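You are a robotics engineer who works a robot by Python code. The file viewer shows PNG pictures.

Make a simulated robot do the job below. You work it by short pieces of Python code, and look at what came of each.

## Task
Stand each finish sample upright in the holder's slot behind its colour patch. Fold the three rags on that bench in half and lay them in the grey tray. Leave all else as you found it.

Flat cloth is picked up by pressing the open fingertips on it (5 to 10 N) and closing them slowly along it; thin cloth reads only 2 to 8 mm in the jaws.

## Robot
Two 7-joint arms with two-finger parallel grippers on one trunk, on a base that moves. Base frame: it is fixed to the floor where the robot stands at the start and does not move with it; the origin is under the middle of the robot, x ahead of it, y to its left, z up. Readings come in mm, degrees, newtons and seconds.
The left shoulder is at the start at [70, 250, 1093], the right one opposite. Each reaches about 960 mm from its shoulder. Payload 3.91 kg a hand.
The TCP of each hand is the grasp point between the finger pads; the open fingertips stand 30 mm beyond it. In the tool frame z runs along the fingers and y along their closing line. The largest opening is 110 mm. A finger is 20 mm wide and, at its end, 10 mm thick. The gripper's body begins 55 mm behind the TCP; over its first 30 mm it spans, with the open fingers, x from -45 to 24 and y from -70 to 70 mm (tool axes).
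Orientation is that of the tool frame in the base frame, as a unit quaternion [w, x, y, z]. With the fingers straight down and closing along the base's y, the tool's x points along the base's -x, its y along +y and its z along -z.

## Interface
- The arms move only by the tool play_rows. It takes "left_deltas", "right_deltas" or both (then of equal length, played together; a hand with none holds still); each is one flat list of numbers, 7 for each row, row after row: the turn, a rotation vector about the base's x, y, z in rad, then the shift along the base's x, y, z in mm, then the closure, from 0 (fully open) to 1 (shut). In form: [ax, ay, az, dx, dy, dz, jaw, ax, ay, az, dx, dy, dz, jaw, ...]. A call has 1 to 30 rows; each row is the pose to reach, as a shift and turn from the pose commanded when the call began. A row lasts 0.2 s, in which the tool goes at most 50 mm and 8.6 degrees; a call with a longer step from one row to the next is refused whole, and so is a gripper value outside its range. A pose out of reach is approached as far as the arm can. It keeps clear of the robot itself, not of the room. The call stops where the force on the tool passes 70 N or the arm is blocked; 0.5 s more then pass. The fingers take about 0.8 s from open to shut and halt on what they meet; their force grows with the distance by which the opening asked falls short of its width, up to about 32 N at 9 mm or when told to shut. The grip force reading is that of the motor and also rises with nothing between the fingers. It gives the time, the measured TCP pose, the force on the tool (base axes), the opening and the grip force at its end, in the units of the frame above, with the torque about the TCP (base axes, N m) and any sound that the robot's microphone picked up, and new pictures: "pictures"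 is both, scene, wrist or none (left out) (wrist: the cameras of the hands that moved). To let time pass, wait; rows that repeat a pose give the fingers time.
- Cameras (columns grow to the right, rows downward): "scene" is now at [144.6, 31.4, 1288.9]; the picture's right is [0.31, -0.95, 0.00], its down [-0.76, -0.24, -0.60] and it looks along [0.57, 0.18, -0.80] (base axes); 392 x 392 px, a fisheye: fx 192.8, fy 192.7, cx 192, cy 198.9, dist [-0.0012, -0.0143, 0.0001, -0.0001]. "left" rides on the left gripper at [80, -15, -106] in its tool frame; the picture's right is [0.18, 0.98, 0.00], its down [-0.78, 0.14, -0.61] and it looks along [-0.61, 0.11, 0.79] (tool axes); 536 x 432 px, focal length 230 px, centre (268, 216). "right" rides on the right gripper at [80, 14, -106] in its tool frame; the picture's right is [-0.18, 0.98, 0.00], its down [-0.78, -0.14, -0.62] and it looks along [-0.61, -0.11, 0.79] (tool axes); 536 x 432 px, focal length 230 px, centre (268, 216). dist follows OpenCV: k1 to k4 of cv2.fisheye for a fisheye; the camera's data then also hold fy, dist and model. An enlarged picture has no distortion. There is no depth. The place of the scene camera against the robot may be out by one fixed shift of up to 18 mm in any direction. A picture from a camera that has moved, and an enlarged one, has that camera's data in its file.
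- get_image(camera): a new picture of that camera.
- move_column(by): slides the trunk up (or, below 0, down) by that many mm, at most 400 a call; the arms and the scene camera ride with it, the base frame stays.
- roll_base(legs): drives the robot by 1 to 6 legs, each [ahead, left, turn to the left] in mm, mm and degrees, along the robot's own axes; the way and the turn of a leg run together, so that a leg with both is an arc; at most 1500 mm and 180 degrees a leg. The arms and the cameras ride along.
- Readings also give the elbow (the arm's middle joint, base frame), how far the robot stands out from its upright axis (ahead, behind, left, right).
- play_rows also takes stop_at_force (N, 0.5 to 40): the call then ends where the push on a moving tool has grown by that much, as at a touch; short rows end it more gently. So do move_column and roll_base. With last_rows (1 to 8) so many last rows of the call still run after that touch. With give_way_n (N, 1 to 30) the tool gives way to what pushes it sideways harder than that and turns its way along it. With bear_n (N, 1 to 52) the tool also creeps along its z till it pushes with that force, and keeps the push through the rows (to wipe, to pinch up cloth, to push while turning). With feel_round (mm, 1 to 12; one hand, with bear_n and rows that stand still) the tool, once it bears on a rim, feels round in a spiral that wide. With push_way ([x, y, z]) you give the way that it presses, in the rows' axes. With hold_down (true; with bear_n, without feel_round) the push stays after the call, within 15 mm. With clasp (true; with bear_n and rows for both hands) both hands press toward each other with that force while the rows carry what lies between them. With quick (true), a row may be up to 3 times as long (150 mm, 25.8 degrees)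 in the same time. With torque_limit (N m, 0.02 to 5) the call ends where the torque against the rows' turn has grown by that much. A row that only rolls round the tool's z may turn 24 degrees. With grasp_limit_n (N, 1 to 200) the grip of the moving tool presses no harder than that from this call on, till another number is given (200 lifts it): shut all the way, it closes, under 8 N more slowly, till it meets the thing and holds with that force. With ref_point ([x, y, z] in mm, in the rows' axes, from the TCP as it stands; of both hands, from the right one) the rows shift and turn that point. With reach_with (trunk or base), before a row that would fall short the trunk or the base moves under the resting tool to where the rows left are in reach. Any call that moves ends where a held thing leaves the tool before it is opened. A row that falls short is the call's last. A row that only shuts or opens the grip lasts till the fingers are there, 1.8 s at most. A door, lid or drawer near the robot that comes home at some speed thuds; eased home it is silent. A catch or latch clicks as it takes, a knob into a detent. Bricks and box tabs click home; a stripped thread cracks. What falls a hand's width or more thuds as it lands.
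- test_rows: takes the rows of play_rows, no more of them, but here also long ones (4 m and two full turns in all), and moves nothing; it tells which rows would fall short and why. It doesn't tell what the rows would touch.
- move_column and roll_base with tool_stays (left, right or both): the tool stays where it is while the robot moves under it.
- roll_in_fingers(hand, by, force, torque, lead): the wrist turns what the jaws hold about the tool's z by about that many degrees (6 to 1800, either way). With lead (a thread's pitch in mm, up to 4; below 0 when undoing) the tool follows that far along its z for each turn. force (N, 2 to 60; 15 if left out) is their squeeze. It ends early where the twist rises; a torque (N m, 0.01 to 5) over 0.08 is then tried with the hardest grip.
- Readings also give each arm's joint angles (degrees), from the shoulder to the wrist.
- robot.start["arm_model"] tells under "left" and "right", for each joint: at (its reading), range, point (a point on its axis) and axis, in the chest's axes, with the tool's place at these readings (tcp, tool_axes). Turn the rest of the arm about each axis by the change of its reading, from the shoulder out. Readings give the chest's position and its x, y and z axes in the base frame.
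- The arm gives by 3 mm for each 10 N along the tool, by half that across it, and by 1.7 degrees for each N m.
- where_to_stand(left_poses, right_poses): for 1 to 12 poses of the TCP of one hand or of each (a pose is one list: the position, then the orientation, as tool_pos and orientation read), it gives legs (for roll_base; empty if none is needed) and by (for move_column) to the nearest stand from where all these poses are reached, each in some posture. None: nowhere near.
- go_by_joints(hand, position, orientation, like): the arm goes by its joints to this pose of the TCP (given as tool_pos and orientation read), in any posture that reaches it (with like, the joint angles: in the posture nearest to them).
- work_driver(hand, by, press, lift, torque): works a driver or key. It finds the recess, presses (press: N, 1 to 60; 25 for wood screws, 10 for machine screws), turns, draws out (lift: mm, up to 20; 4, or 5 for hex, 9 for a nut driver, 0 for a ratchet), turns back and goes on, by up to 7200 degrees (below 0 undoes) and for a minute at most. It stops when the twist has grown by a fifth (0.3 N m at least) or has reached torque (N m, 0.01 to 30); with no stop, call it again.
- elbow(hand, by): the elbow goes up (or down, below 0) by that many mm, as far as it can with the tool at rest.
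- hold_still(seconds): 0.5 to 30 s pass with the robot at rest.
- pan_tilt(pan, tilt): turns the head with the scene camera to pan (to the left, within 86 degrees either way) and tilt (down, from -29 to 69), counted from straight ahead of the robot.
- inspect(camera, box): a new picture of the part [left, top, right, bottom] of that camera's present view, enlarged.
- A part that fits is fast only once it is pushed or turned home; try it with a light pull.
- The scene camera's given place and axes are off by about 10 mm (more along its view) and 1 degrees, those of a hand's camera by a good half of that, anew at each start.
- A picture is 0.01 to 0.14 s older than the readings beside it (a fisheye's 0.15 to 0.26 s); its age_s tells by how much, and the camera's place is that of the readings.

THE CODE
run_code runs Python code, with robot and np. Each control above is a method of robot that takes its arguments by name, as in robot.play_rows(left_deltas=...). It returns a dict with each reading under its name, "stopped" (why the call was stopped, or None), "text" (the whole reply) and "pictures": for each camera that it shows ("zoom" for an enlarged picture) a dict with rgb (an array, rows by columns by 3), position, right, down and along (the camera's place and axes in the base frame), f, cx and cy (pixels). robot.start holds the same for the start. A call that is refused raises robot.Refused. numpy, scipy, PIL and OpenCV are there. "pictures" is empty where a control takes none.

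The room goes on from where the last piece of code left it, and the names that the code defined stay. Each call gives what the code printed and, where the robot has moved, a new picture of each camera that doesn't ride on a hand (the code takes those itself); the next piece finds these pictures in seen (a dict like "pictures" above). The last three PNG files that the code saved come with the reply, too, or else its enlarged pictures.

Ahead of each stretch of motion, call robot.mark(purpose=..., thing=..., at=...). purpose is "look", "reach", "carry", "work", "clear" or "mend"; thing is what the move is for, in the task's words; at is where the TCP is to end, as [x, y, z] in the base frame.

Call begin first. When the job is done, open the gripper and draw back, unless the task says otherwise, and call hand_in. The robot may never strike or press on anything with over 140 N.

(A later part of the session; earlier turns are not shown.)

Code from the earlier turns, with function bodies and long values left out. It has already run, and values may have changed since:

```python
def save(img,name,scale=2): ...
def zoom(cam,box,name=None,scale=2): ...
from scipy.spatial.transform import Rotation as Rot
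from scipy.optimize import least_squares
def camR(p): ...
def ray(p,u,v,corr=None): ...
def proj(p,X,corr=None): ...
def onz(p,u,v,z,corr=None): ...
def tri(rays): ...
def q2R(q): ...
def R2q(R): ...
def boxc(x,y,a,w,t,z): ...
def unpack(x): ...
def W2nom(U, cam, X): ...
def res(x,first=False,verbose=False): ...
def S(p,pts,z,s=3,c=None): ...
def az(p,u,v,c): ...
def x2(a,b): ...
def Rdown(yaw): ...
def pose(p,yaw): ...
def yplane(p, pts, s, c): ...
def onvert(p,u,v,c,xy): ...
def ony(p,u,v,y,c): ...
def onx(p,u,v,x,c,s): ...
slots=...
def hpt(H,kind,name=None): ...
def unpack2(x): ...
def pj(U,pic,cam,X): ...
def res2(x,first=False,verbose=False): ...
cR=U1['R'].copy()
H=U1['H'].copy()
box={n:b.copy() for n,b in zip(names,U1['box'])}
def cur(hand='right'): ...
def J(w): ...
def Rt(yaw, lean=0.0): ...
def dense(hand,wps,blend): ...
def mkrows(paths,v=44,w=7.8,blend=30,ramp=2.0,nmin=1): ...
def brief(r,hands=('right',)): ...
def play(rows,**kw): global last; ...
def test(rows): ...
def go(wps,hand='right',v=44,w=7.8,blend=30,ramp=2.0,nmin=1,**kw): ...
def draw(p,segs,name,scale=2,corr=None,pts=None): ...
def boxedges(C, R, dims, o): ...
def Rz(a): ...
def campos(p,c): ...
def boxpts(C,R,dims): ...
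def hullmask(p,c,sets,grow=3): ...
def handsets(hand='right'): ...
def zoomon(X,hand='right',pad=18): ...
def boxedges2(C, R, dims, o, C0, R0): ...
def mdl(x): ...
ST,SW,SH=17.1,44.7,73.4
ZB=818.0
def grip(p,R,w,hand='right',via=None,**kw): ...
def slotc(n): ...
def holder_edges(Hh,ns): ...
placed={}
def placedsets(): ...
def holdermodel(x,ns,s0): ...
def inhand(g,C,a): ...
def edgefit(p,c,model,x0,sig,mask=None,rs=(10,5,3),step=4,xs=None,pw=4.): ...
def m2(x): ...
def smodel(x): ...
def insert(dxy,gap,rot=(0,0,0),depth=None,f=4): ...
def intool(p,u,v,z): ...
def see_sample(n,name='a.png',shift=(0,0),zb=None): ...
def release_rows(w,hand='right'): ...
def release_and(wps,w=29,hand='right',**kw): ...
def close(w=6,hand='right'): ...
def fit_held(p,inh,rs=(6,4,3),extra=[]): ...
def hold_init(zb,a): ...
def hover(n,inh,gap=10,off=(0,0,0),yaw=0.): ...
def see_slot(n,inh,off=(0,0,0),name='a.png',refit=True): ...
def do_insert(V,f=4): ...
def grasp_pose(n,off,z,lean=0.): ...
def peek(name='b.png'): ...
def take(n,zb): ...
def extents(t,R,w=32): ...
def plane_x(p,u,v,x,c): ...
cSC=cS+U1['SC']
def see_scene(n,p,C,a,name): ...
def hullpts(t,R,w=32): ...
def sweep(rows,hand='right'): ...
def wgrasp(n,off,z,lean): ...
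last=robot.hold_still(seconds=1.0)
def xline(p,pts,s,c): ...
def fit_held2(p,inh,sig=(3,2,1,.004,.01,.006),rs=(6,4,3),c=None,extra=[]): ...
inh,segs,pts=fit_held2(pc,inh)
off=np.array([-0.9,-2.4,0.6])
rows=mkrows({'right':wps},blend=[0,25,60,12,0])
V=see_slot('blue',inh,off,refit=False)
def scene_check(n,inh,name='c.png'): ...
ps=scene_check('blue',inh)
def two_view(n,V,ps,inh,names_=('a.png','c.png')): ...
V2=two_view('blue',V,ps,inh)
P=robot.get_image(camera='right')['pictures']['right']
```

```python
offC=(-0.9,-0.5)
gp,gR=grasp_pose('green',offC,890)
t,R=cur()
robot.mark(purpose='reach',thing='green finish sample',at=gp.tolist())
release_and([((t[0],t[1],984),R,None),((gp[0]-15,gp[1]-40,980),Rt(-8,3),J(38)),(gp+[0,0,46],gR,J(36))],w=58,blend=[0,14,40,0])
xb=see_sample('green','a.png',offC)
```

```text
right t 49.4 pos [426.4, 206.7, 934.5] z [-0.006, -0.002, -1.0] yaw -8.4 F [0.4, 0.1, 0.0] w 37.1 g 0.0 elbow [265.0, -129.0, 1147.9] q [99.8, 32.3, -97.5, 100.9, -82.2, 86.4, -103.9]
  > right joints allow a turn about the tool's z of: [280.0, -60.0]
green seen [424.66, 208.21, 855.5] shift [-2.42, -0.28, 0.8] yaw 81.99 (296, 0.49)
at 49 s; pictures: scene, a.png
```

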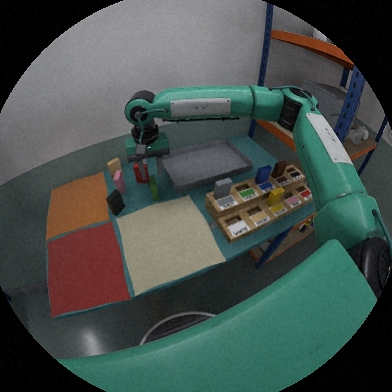

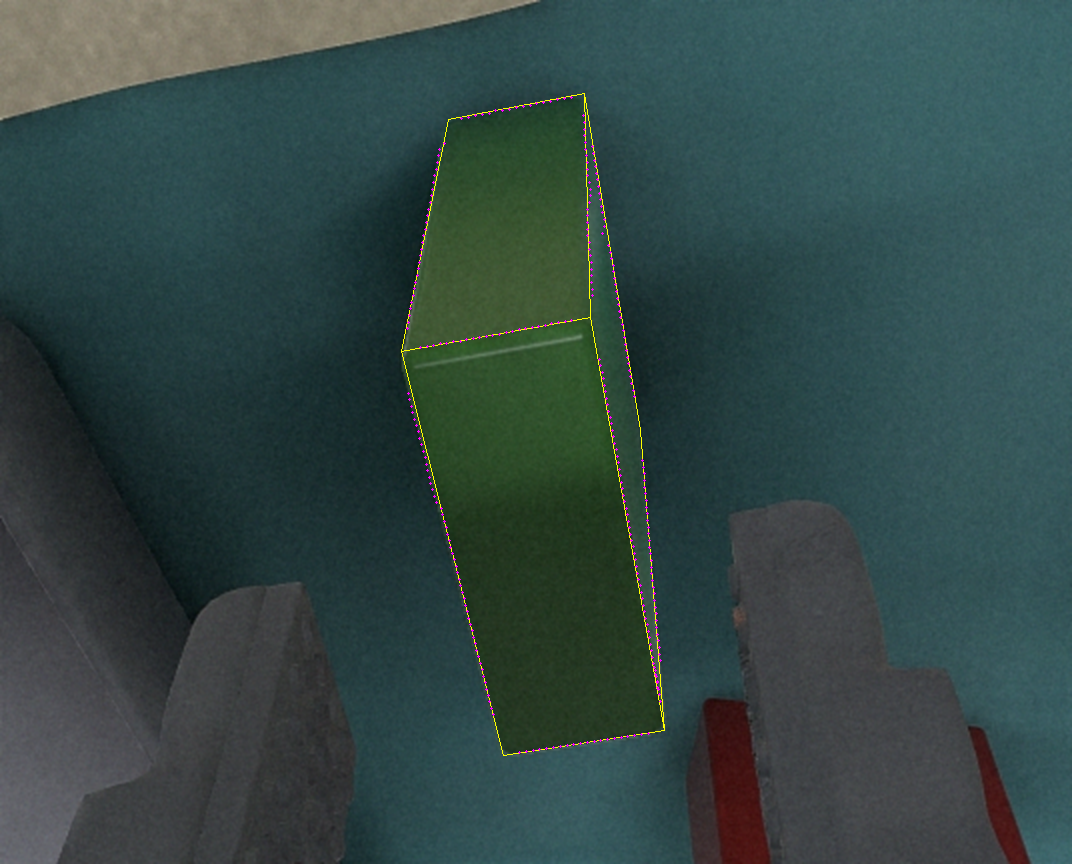

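```python
def pick(n,xb,z,lean=0.,back=0.):
    yaw=np.degrees(xb[3])-90; R=Rt(yaw,lean)
    gp=np.array([xb[0],xb[1],z])+Rdown(yaw)@[back,-1.5,0]
    grip(gp,R,6); assert 15<last['right_width']<19
    t,R=cur(); a=np.arctan2(R[1,1],R[0,1])
    C=np.array([xb[0],xb[1],ZB+.3+SH/2]); C=C+R[:,1]*(1.6-R[:,1]@(C-t))
    inh=inhand((t,R),C,a); pc=zoomon(boxpts(C,Rz(a),(ST,SW,SH)),pad=14)
    inh,segs,pts=fit_held(pc,inh); draw(pc,segs,'b.png',2,cR,pts); print(inh[0]); del box[n]
    return inh,t[2]-ZB-.3
inh,drop=pick('green',xb,890)
off=np.array([-1.1,-2.2,1.0])
hp_,hR_=hover('green',inh,10,off); t,R=cur()
robot.mark(purpose='carry',thing='green finish sample',at=[float(hp_[0]),float(hp_[1]),float(hp_[2]-28)])
go([((t[0],t[1],900+drop),R,None),((362,hp_[1],900+drop),Rt(-85),None),((hp_[0],hp_[1],897+drop),hR_,None),(hp_,hR_,None)],blend=[0,25,35,8,0])
V=see_slot('green',inh,off)
```

```text
right t 51.7 pos [424.1, 206.9, 890.5] z [0.004, -0.0, -1.0] yaw -8.1 F [0.1, -0.1, 0.1] w 17.3 g 31.5 elbow [267.2, -129.9, 1124.9] q [96.2, 32.5, -99.2, 101.9, -86.5, 82.9, -103.2]
  > right joints allow a turn about the tool's z of: [290.0, -60.0]
held [-0.95, 0.26, -0.04] [-0.07, -0.15, 0.05] (105, 0.36)
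[ 0.   0.7 35.5]
right t 55.1 pos [298.5, -39.5, 956.3] z [0.0, -0.006, -1.0] yaw -89.8 F [-0.1, -0.4, -0.5] w 17.3 g 32.1 elbow [43.9, -311.2, 1129.9] q [108.8, 74.1, -101.6, 124.8, -82.4, 92.6, -39.9]
  > right joints allow a turn about the tool's z of: [210.0, -130.0]
held [-0.1, -1.0, -0.07] [-0.05, -0.0, -0.0] (72, 0.84)
holder [-0.7, -2.93, 0.91] [-0.05, 0.29, 0.26] (433, 0.13)
slot - sample bottom [0.12, 2.01, -9.5] turn [0.16, 0.43, 0.13]
at 55 s; pictures: scene, b.png, a.png
```

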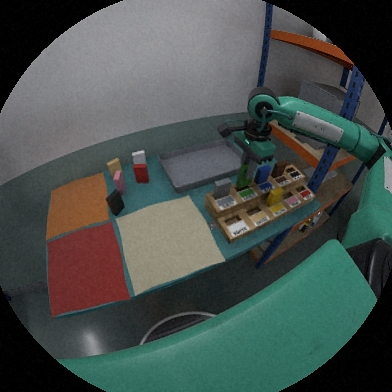

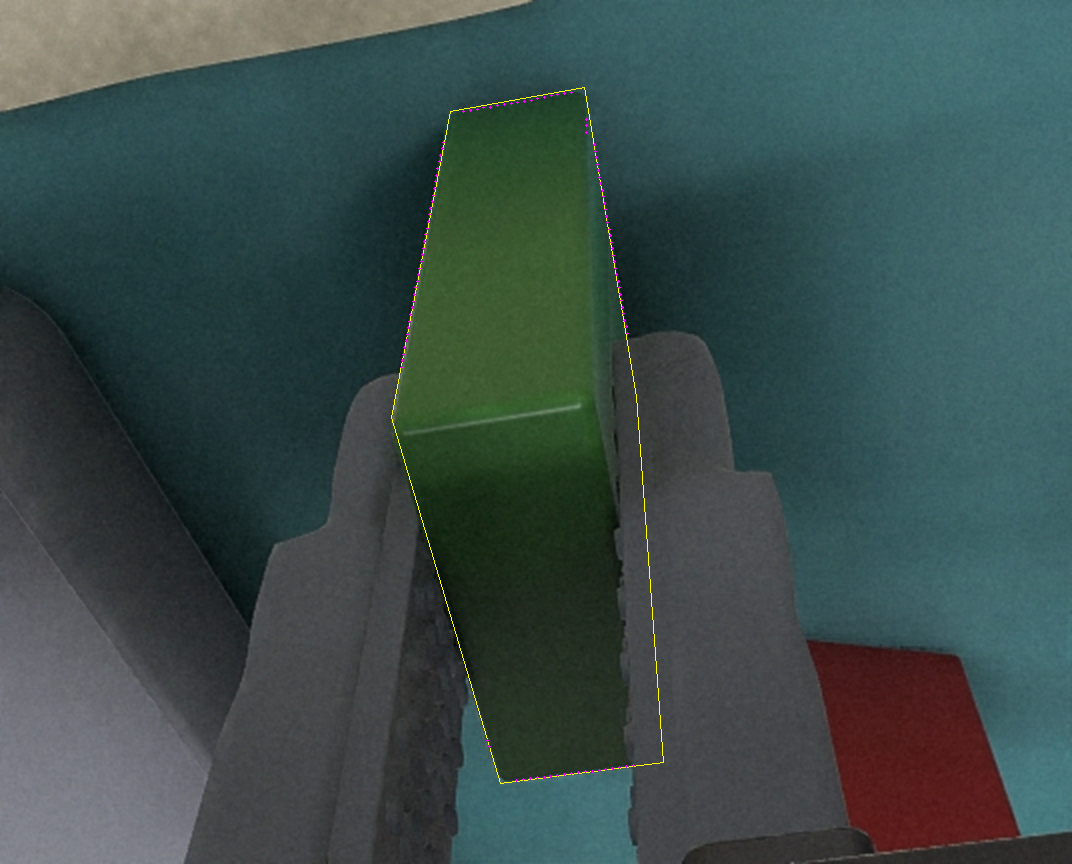

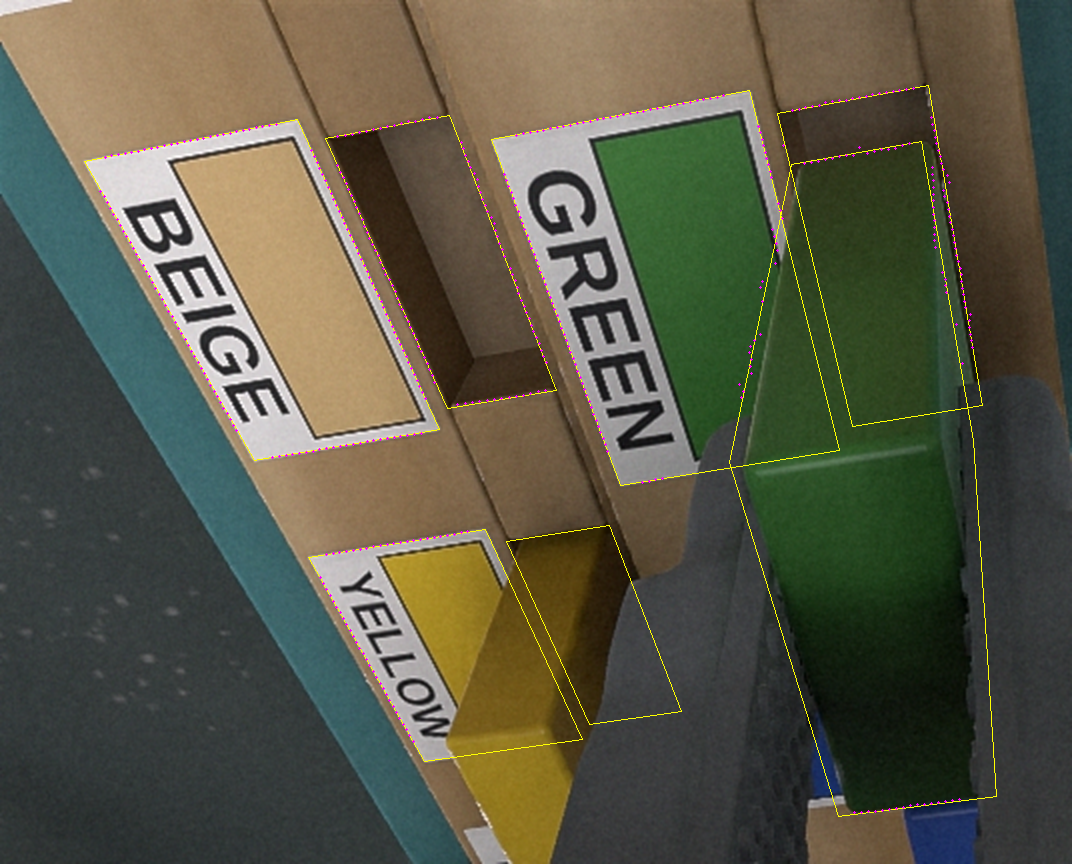

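```python
def recentre(inh,y=1.9): c=inh[0].copy(); c[1]=y; return (c,inh[1])
V=see_slot('green',recentre(V['inh']),off)
pc=zoom('right',[230,110,300,166],'c.png',2)
```

```text
held [-0.01, 0.02, -0.03] [-0.05, -0.07, 0.04] (102, 0.32)
holder [-0.68, -2.91, 1.02] [-0.04, 0.29, 0.26] (402, 0.11)
slot - sample bottom [-1.24, 2.05, -9.37] turn [0.22, 0.5, 0.09]
at 55 s; pictures: a.png, c.png
```

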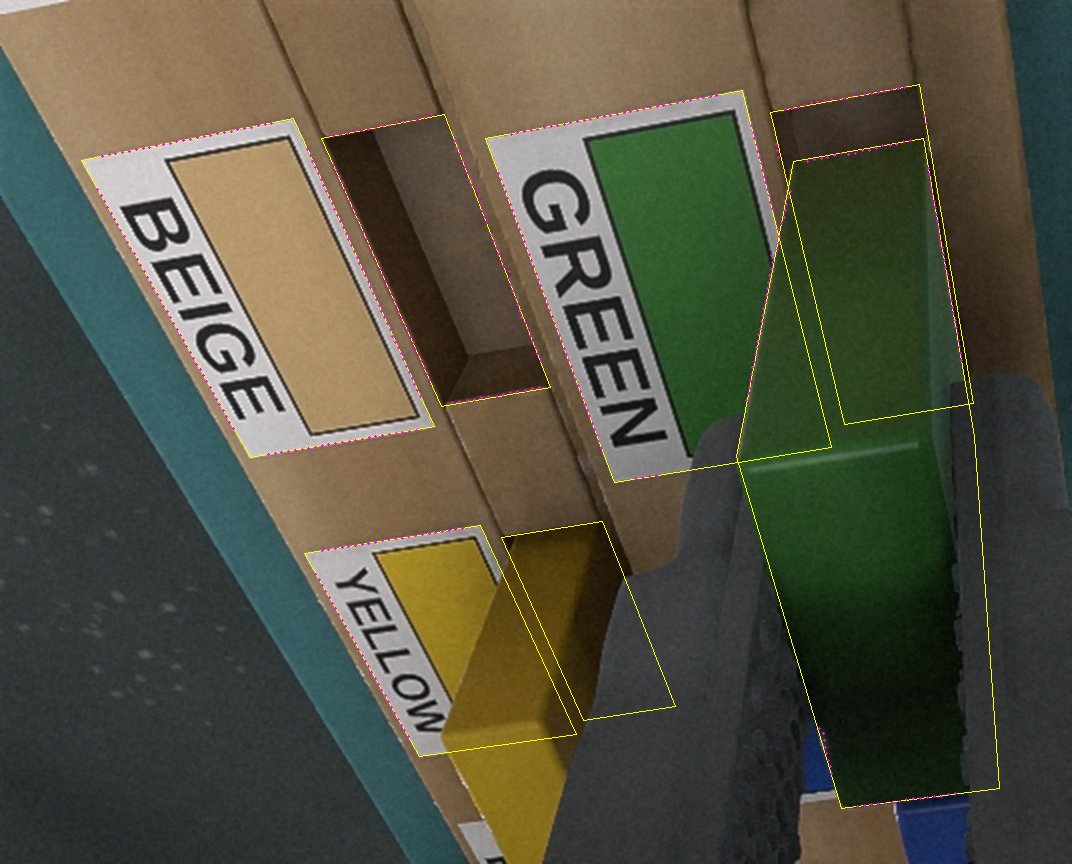

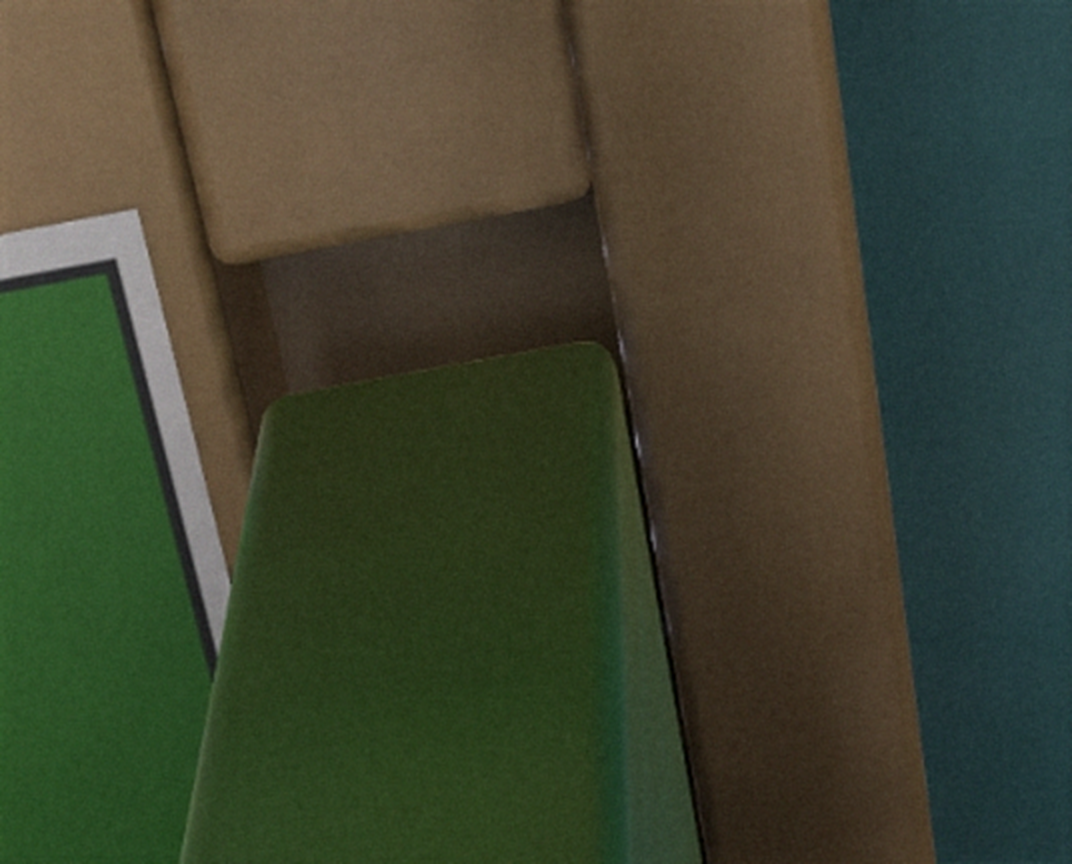

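```python
V['rel'][1]-=.3
z0=cur()[0][2]; do_insert(V); dep=z0-cur()[0][2]+V['rel'][2]
assert dep>14
placed['green']=1
P=robot.get_image(camera='right')['pictures']['right']; save(P['rgb'],'b.png',1)
def hover_pose(n,off,z,lean=0.,back=0.):
    b=box[n]; yaw=np.degrees(b[2])-90
    return np.array([b[0]+off[0],b[1]+off[1],z])+Rdown(yaw)@[back,-1.5,0],Rt(yaw,lean)
offC=(-1.5,-0.8)
gp,gR=hover_pose('black',offC,890,20,5)
t,R=cur()
robot.mark(purpose='reach',thing='black finish sample',at=gp.tolist())
release_and([((t[0],t[1],982),R,None),((gp[0]-20,gp[1]-60,978),Rt(-57,17),J(38)),(gp+[0,0,48],gR,J(36))],w=30,blend=[0,14,40,0])
xb=see_sample('black','a.png',offC)
```

```text
right t 58.1 pos [297.6, -37.6, 929.0] z [0.001, -0.004, -1.0] yaw -89.7 F [0.0, 0.6, -0.3] w 17.3 g 31.8 elbow [44.1, -310.8, 1121.9] q [105.6, 74.3, -102.7, 125.5, -85.5, 89.5, -39.6]
STOPPED stopped in row 11 (right hand): the force on the tool changed by as much as was asked; the commanded pose now lies on the row's line, as far along as the tool got
  > right joints allow a turn about the tool's z of: [210.0, -130.0]
  > stopped in row 11 (right hand): the force on the tool changed by as much as was asked; the commanded pose now lies on the row's line, as far along as the tool got
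below the rim by 17.9
right t 61.4 pos [411.8, 340.3, 937.5] z [0.206, -0.269, -0.941] yaw -52.7 F [0.2, 0.0, -0.1] w 36.2 g 0.1 elbow [308.9, 30.1, 1184.9] q [104.0, 8.4, -102.2, 94.7, -90.5, 93.4, -42.8]
  > right joints allow a turn about the tool's z of: [210.0, -120.0]
black seen [418.34, 335.64, 854.49] shift [0.22, -1.37, -0.21] yaw 37.58 (294, 0.49)
at 61 s; pictures: scene, b.png, a.png
```

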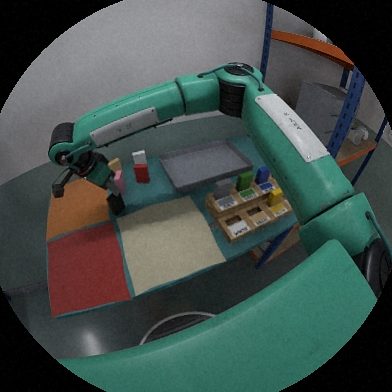

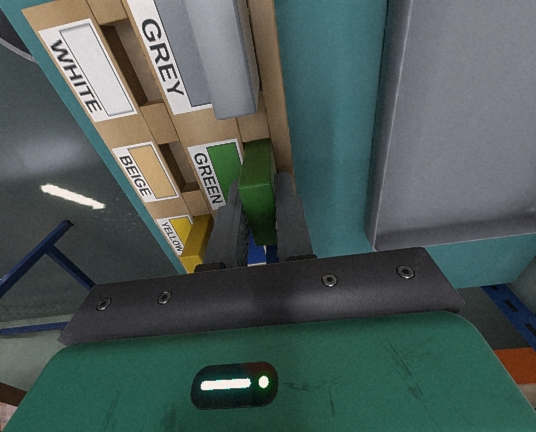

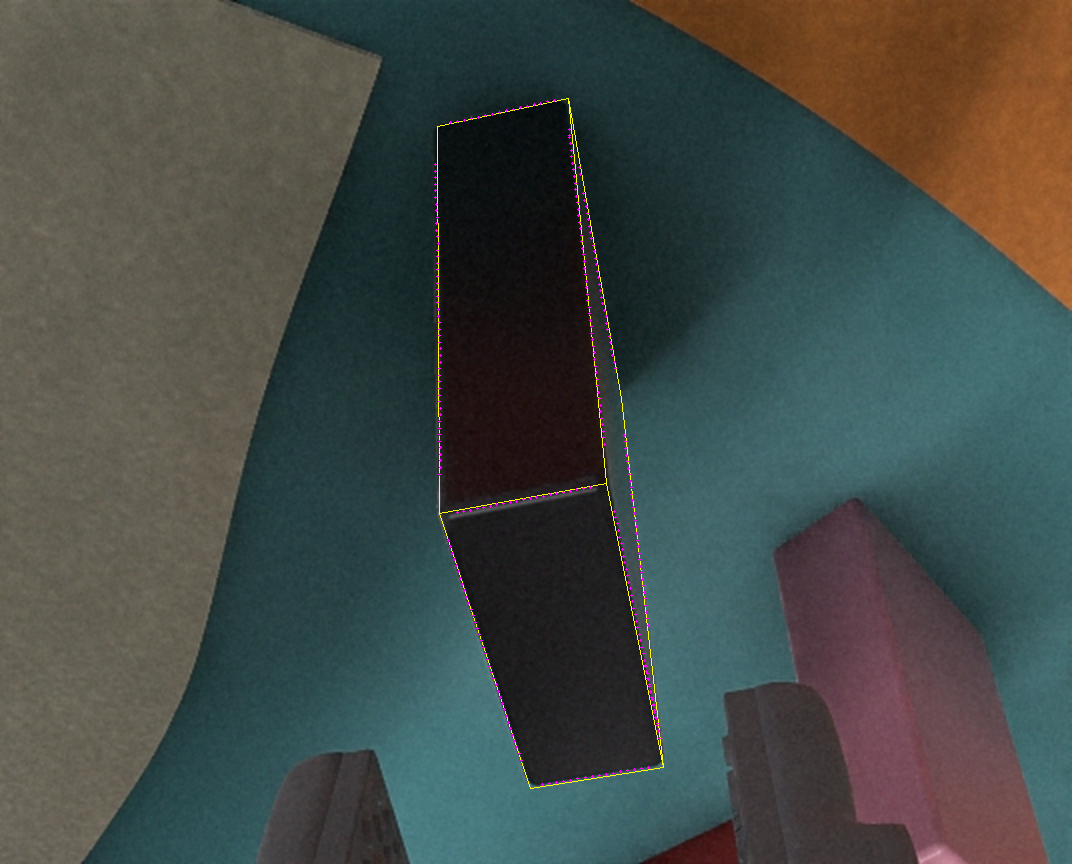

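```python
inh,drop=pick('black',xb,890,20,5); inh=recentre(inh)
off=np.array([-0.7,-2.6,0.7])
hp_,hR_=hover('black',inh,10,off); t,R=cur()
robot.mark(purpose='carry',thing='black finish sample',at=[float(hp_[0]),float(hp_[1]),float(hp_[2]-28)])
wps=[((t[0],t[1],900+drop),R,None),((372,60,900+drop),Rt(-75,20),None),((360,hp_[1]+4,900+drop),hR_,None),((hp_[0],hp_[1],897+drop),hR_,None),(hp_,hR_,None)]
rows=mkrows({'right':wps},blend=[0,25,100,35,8,0]); sweep(rows['right'])
play(rows)
V=see_slot('black',inh,off)
```

```text
right t 63.1 pos [413.8, 337.9, 890.0] z [0.211, -0.272, -0.939] yaw -52.2 F [-0.2, 0.1, -0.1] w 17.3 g 32.2 elbow [313.9, 32.0, 1159.1] q [100.4, 8.0, -105.2, 94.9, -94.6, 90.4, -41.8]
  > right joints allow a turn about the tool's z of: [220.0, -130.0]
held [-0.39, -0.37, -0.07] [-0.02, -0.14, -0.01] (115, 0.76)
[ 7.5  1.2 34.6]
fing xmax 436.0 ymin -286.0 zmin 869.0 end [ 316. -286.  924.]
body xmax 464.0 ymin -287.0 zmin 944.0 end [ 358. -287.  999.]
cam xmax 392.0 ymin -173.0 zmin 952.0 end [ 332. -173. 1007.]
wrist xmax 429.0 ymin -256.0 zmin 1024.0 end [ 353. -256. 1079.]
right t 67.9 pos [298.4, -265.2, 956.2] z [-0.002, -0.341, -0.94] yaw -90.1 F [0.1, 0.0, -0.5] w 17.3 g 32.0 elbow [-49.0, -330.9, 1098.9] q [112.5, 88.4, -106.2, 112.2, -105.8, 103.2, -69.3]
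  > right joints allow a turn about the tool's z of: [240.0, -100.0]
held [0.04, 0.17, -0.05] [-0.02, -0.12, 0.05] (116, 0.67)
holder [-0.09, -3.11, 1.21] [-0.0, 0.29, 0.28] (318, 0.24)
slot - sample bottom [-0.25, -1.64, -9.57] turn [-0.16, 0.49, 0.41]
at 68 s; pictures: scene, b.png, a.png
```

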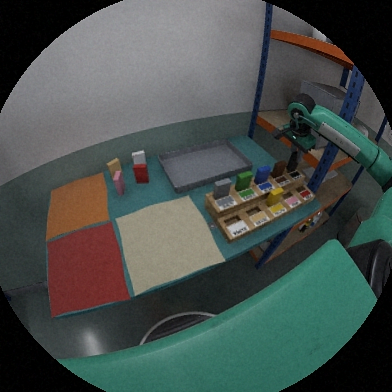

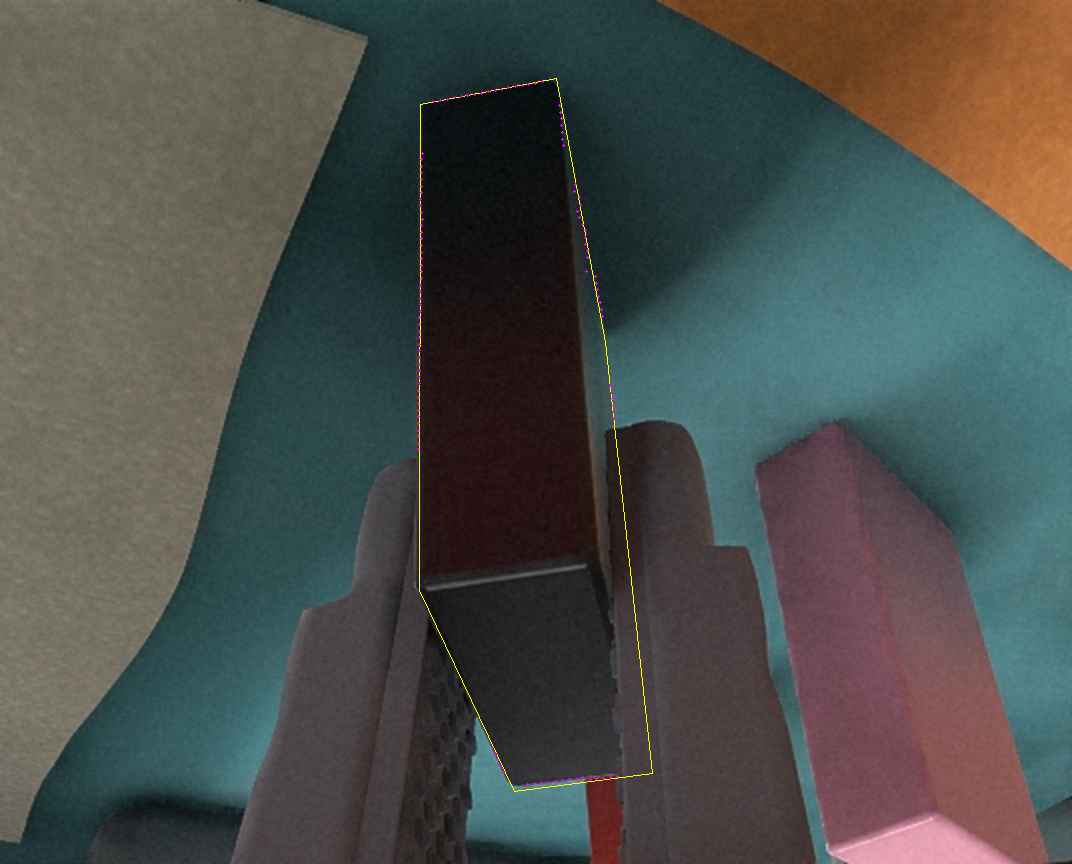

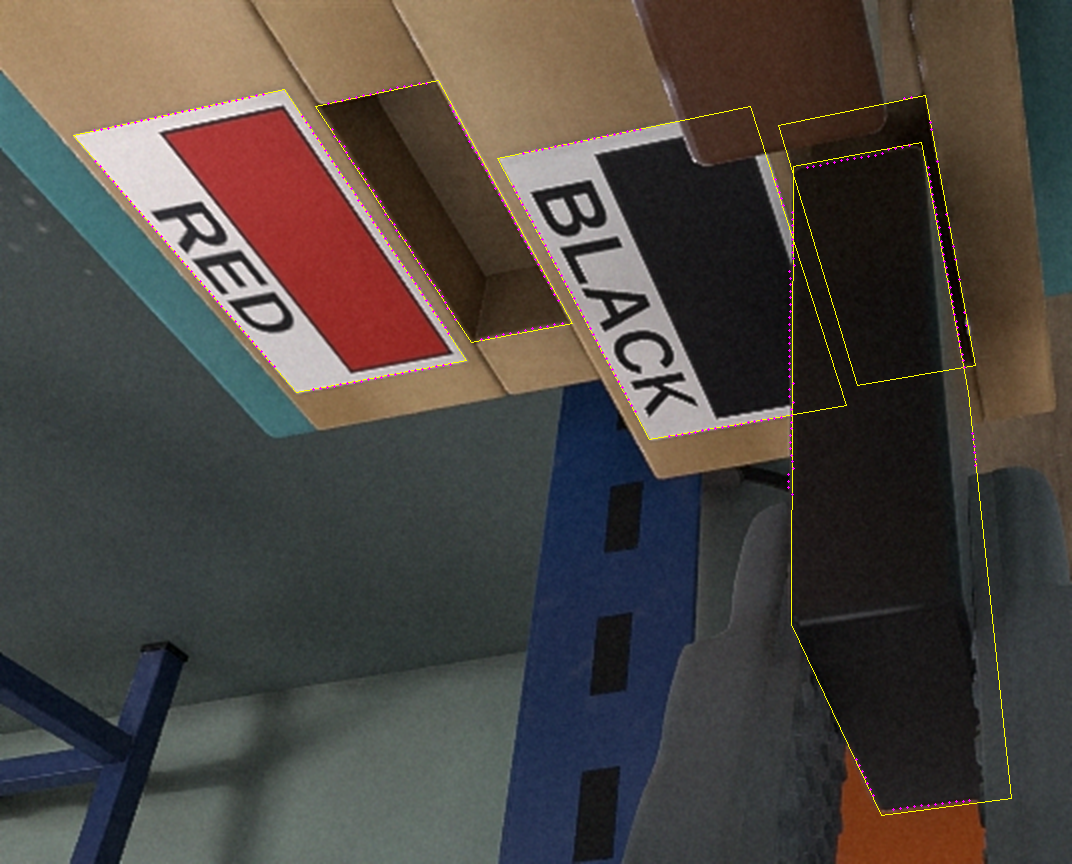

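```python
print('post',[ony(V['p'],u/2,v/2,-343,cR) for u,v in [(540,500),(500,860),(701,480),(623,517),(612,654),(597,810)]])
def seat(n,V):
    z0=cur()[0][2]; do_insert(V); dep=z0-cur()[0][2]+V['rel'][2]
    P=robot.get_image(camera='right')['pictures']['right']; save(P['rgb'],'b.png',1)
    assert dep>14
    placed[n]=1
seat('black',V)
offC=(-0.5,-1.0)
gp,gR=hover_pose('red',offC,899.5,20,5)
t,R=cur()
robot.mark(purpose='reach',thing='red finish sample',at=gp.tolist())
wps=[((t[0],t[1],982),R,None),((gp[0]-20,gp[1]-60,975),Rt(-113,20),J(38)),(gp+[0,0,40],gR,J(36))]
rows=mkrows({'right':wps},blend=[0,14,40,0]); sweep(rows['right'])
release_and(wps,w=30,blend=[0,14,40,0])
xb=see_sample('red','a.png',offC)
```

```text
post [array([ 206.8, -343. ,  843.1]), array([ 209.7, -343. ,  931.8]), array([ 244.8, -343. ,  844.9]), array([ 227.2, -343. ,  852.1]), array([ 227.8, -343. ,  888.6]), array([ 227.9, -343. ,  924. ])]
right t 70.8 pos [298.0, -266.6, 928.5] z [-0.002, -0.341, -0.94] yaw -90.1 F [0.3, 0.0, 0.2] w 17.3 g 32.2 elbow [-52.1, -331.0, 1096.1] q [109.6, 88.9, -107.4, 112.5, -107.4, 99.5, -68.3]
STOPPED stopped in row 11 (right hand): the force on the tool changed by as much as was asked; the commanded pose now lies on the row's line, as far along as the tool got
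  > right joints allow a turn about the tool's z of: [240.0, -100.0]
  > stopped in row 11 (right hand): the force on the tool changed by as much as was asked; the commanded pose now lies on the row's line, as far along as the tool got
below the rim by 18.1
fing xmax 557.0 ymin -286.0 zmin 908.0 end [557. 201. 908.]
body xmax 595.0 ymin -288.0 zmin 982.0 end [595. 193. 983.]
cam xmax 610.0 ymin -173.0 zmin 991.0 end [610. 300. 991.]
wrist xmax 598.0 ymin -257.0 zmin 1063.0 end [ 598.  235. 1063.]
right t 74.9 pos [514.9, 231.4, 938.7] z [-0.153, -0.312, -0.938] yaw -115.9 F [-0.4, -0.3, 0.2] w 36.2 g 0.0 elbow [309.1, 2.1, 1166.0] q [101.5, 12.3, -105.5, 69.2, -78.3, 101.8, -10.0]
  > right joints allow a turn about the tool's z of: [190.0, -160.0]
red seen [514.76, 224.31, 855.39] shift [0.54, -2.98, 0.69] yaw -25.82 (301, 0.3)
at 75 s; pictures: scene, b.png, a.png
```

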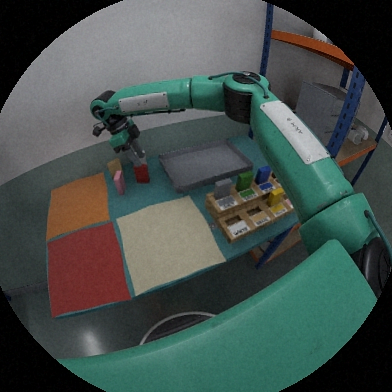

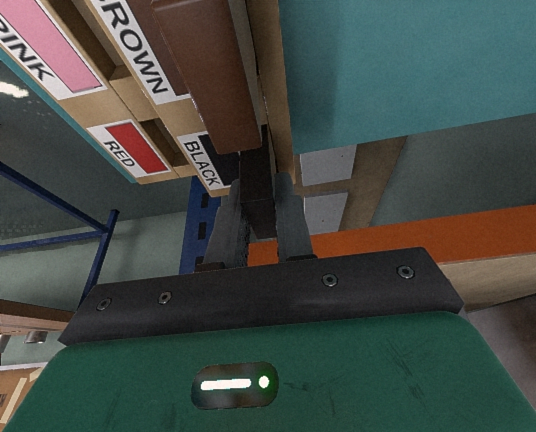

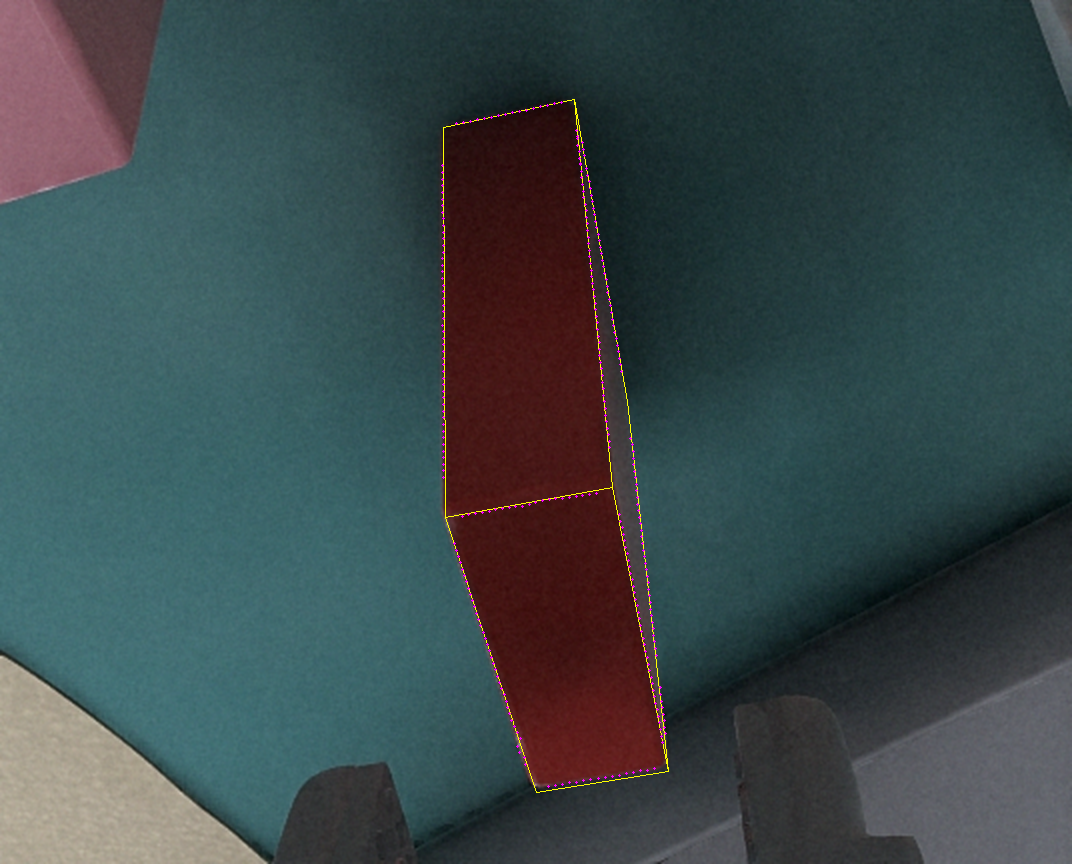

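```python
inh,drop=pick('red',xb,899.5,20,5); inh=recentre(inh)
off=np.array([-0.5,-3.0,0.8])
hp_,hR_=hover('red',inh,10,off); t,R=cur()
robot.mark(purpose='carry',thing='red finish sample',at=[float(hp_[0]),float(hp_[1]),float(hp_[2]-28)])
wps=[((t[0],t[1],900+drop),R,None),((400,30,948+drop),Rt(-102,20),None),((hp_[0]-3,hp_[1],948+drop),hR_,None),(hp_,hR_,None)]
rows=mkrows({'right':wps},blend=[0,30,100,22,0]); sweep(rows['right'])
play(rows)
V=see_slot('red',inh,off)
```

```text
right t 77.2 pos [515.9, 229.7, 899.7] z [-0.151, -0.304, -0.941] yaw -115.9 F [-0.1, -0.1, 0.1] w 17.0 g 32.1 elbow [311.9, -0.0, 1145.1] q [98.5, 12.6, -106.5, 69.5, -80.2, 98.8, -9.7]
  > right joints allow a turn about the tool's z of: [180.0, -160.0]
held [0.3, -0.17, -0.07] [-0.01, 0.05, 0.01] (136, 0.15)
[10.   1.9 44. ]
fing xmax 545.0 ymin -285.0 zmin 879.0 end [ 242. -285.  904.]
body xmax 597.0 ymin -287.0 zmin 954.0 end [ 284. -287.  979.]
cam xmax 611.0 ymin -173.0 zmin 963.0 end [ 258. -173.  988.]
wrist xmax 600.0 ymin -256.0 zmin 1034.0 end [ 279. -256. 1060.]
right t 81.9 pos [252.1, -214.3, 1030.0] z [-0.015, -0.34, -0.94] yaw -92.2 F [0.0, 0.1, -0.3] w 17.0 g 31.9 elbow [-55.9, -330.9, 1111.1] q [160.8, 88.1, -142.2, 121.2, -96.5, 115.7, -60.4]
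  > right hand out of reach, approached as far as the arm can: row 15 (row 15: joint 3, 6 at its end (1 is at the shoulder); short by 16.0 mm and 1.0 degrees)
  > right joints allow a turn about the tool's z of: [230.0, -110.0]
held [-0.48, 0.05, -0.07] [-0.02, -0.02, 0.01] (131, 0.41)
holder [-1.02, -4.09, 3.14] [-0.03, 0.11, 0.36] (197, 0.14)
slot - sample bottom [-28.86, -52.32, -101.64] turn [0.03, 0.18, 2.66]
at 82 s; pictures: scene, b.png, a.png
```

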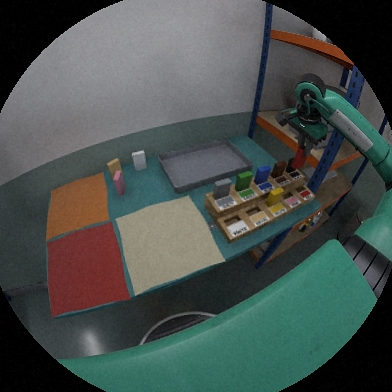

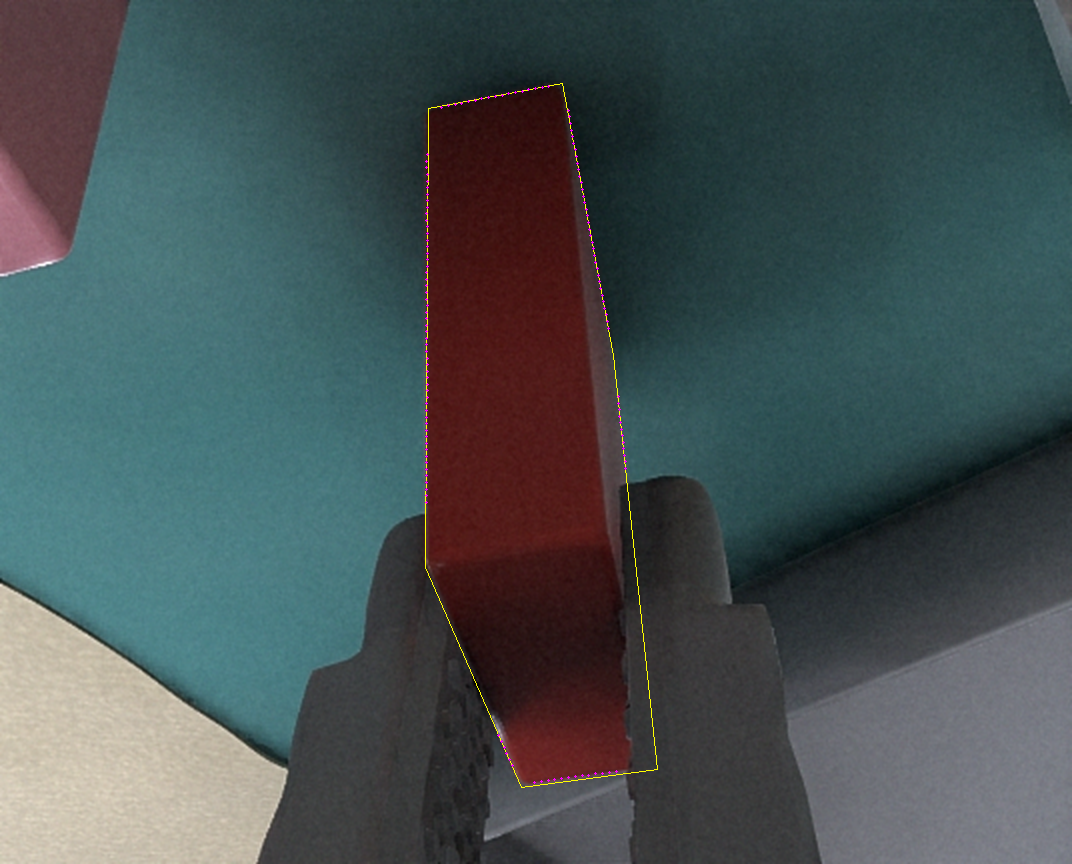

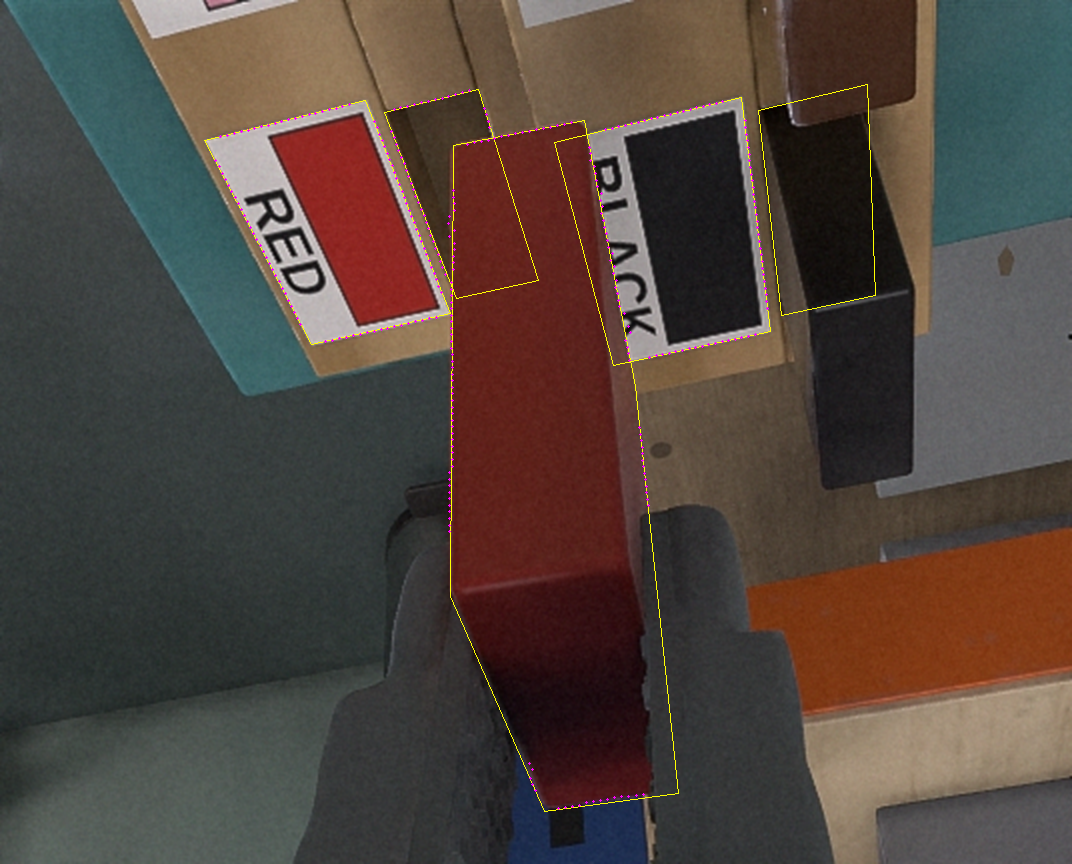

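```python
print(last['text'][-700:])
inh=V['inh']
hp_,hR_=hover('red',inh,22,off)
rows=mkrows({'right':[(hp_+[0,0,25],hR_,None),(hp_,hR_,None)]},v=35,blend=15); test(rows); print(rows['right'].round(2))
```

```text
0.0, 0.1, -0.3]
right_moment: [0.0, -0.01, 0.02]
right_width: 17.0
right_gripper_force: 31.9
right_joint angles: [160.8, 88.1, -142.2, 121.2, -96.5, 115.7, -60.4]
right_elbow: [-55.9, -330.9, 1111.1]
right hand out of reach, approached as far as the arm can: row 15 (row 15: joint 3, 6 at its end (1 is at the shoulder); short by 16.0 mm and 1.0 degrees)
right joints allow a turn about the tool's z of: [230.0, -110.0]
trunk travel left (down, up): [-528.0, 412.0]
robot x, y, heading: [-148.1, 319.4, 0.1]
stands out: [550.0, 290.0, 710.0, 720.0]
chest position: [-146.2, 318.9, 1092.7]
chest axes: [[1.0, -0.0006, -0.0024], [0.0006, 1.0, 0.0], [0.0024, -0.0001, 1.0]]
head pan, tilt: [-25.0, 48.0]
right hand would fall short: row 2, 3, 4 (row 2: joint 3, 6 at its end (1 is at the shoulder); short by 21.0 mm and 1.0 degrees; another posture of the arm reaches the last pose; with reach_with the robot looks for a place from which the rows are in reach)
[[  0.    0.    0.   -2.3  -4.2  -4.6   0.9]
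 [  0.    0.    0.   -9.1 -16.6 -18.3   0.9]
 [  0.    0.    0.  -18.2 -33.2 -36.6   0.9]
 [  0.    0.    0.  -26.6 -48.7 -56.1   0.9]
 [  0.    0.    0.  -28.2 -51.6 -75.3   0.9]
 [  0.    0.    0.  -28.2 -51.6 -81.9   0.9]]
at 82 s; pictures: scene
```

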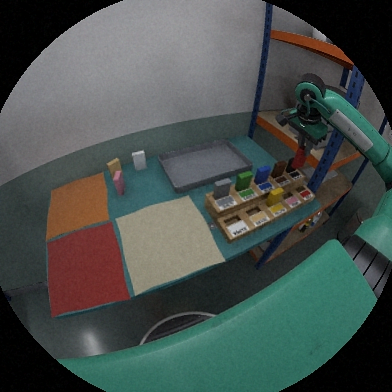

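```python
t,R=cur()
cands={'down first':[((t[0],t[1],975),R,None),(hp_+[0,0,18],hR_,None),(hp_,hR_,None)],
'down and right':[((t[0],hp_[1],975),hR_,None),(hp_+[0,0,15],hR_,None),(hp_,hR_,None)],
'diagonal':[((t[0]-4,t[1]-30,985),hR_,None),(hp_,hR_,None)]}
for k,w_ in cands.items():
    print(k); test(mkrows({'right':w_},v=30,blend=15))
```

```text
down first
every row is in reach
down and right
every row is in reach
diagonal
every row is in reach
at 82 s; pictures: scene
```

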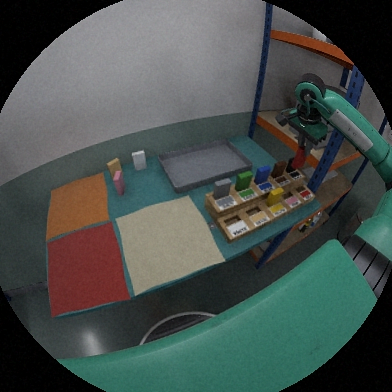

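```python
robot.mark(purpose='carry',thing='red finish sample',at=[float(hp_[0]),float(hp_[1]),float(hp_[2]-40)])
play(mkrows({'right':cands['down and right']},v=30,blend=15))
print(hp_)
V=see_slot('red',inh,off)
```

```text
right t 83.5 pos [223.8, -265.7, 947.5] z [-0.0, -0.337, -0.941] yaw -90.2 F [0.0, -0.2, -0.1] w 17.0 g 32.4 elbow [-117.9, -326.9, 1043.8] q [132.2, 101.3, -120.9, 122.7, -110.0, 109.9, -71.9]
  > right joints allow a turn about the tool's z of: [240.0, -100.0]
[ 223.9 -265.9  948.1]
held [0.18, 0.19, -0.04] [-0.02, -0.08, 0.05] (113, 0.52)
holder [-0.45, -3.78, 1.35] [0.02, 0.22, 0.34] (244, 0.14)
slot - sample bottom [-0.33, -1.35, -20.8] turn [-0.09, 0.49, 0.5]
at 84 s; pictures: scene, a.png
```

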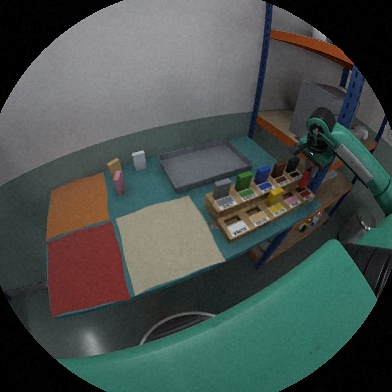

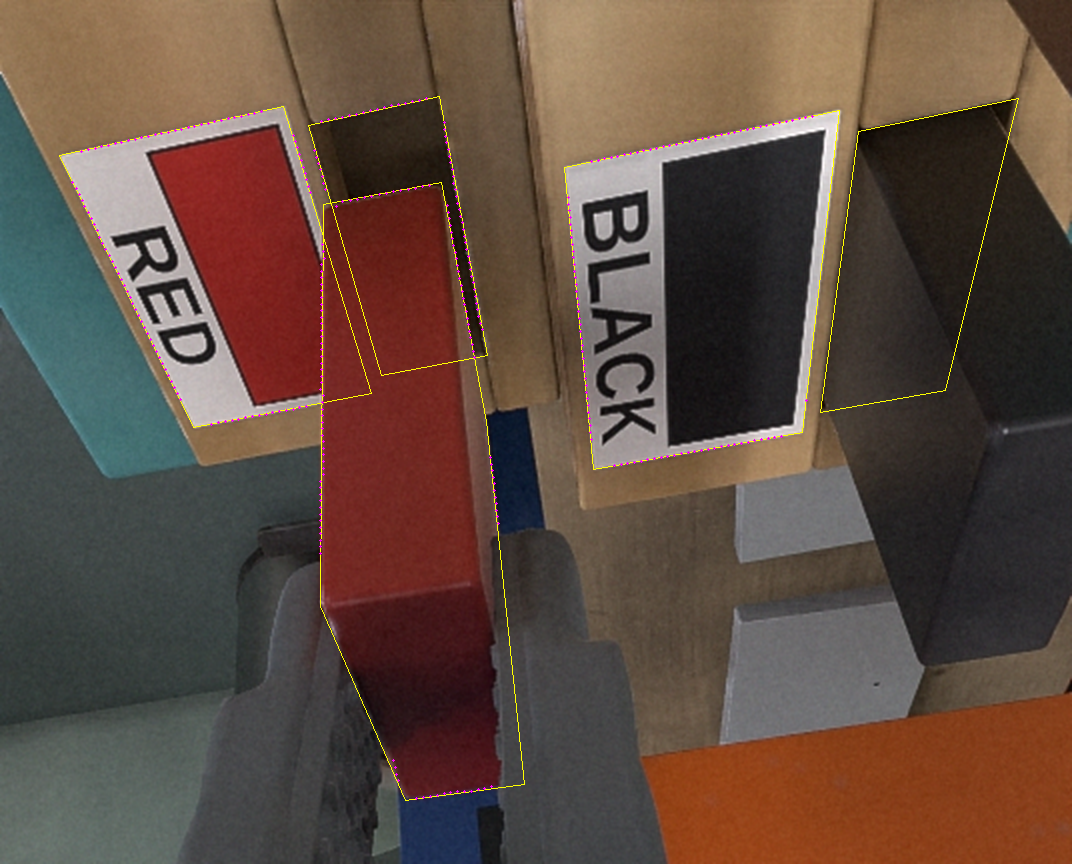

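```python
seat('red',V)
offC=(-1.5,-0.5)
gp,gR=hover_pose('pink',offC,898.5)
t,R=cur()
wps=[((t[0],t[1],978),R,None),((gp[0]-25,gp[1]-60,978),Rt(-27,2),J(38)),(gp+[0,0,39],gR,J(36))]
rows=mkrows({'right':wps},blend=[0,10,40,0]); sweep(rows['right'])
def ok(rows):
    s=robot.test_rows(**{h+'_deltas':[float(v) for v in np.array(R_).ravel()] for h,R_ in rows.items()})['text']; print(s); return 'fall short' not in s
assert ok(rows)
robot.mark(purpose='reach',thing='pink finish sample',at=gp.tolist())
release_and(wps,w=25,blend=[0,10,40,0])
xb=see_sample('pink','a.png',offC)
```

```text
right t 86.6 pos [222.9, -266.5, 908.4] z [-0.0, -0.337, -0.941] yaw -90.2 F [0.4, -0.4, 0.0] w 17.0 g 31.8 elbow [-127.0, -327.0, 1051.0] q [122.1, 101.4, -118.4, 122.9, -112.0, 103.0, -70.2]
STOPPED stopped in row 11 (right hand): the force on the tool changed by as much as was asked; the commanded pose now lies on the row's line, as far along as the tool got
  > right joints allow a turn about the tool's z of: [240.0, -100.0]
  > stopped in row 11 (right hand): the force on the tool changed by as much as was asked; the commanded pose now lies on the row's line, as far along as the tool got
below the rim by 18.3
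fing xmax 522.0 ymin -286.0 zmin 887.0 end [522. 272. 908.]
body xmax 559.0 ymin -288.0 zmin 962.0 end [559. 242. 992.]
cam xmax 452.0 ymin -174.0 zmin 971.0 end [ 452.  327. 1032.]
wrist xmax 555.0 ymin -257.0 zmin 1043.0 end [ 555.  252. 1072.]
every row is in reach
right t 91.9 pos [500.8, 306.6, 937.3] z [0.0, 0.0, -1.0] yaw -21.4 F [0.5, -0.2, -0.1] w 37.0 g 0.0 elbow [306.0, -11.0, 1171.1] q [102.1, 14.2, -102.8, 78.2, -76.6, 82.8, -96.8]
  > right joints allow a turn about the tool's z of: [290.0, -70.0]
pink seen [500.81, 308.32, 855.47] shift [-0.95, -0.5, 0.77] yaw 68.69 (286, 0.42)
at 92 s; pictures: scene, b.png, a.png
```

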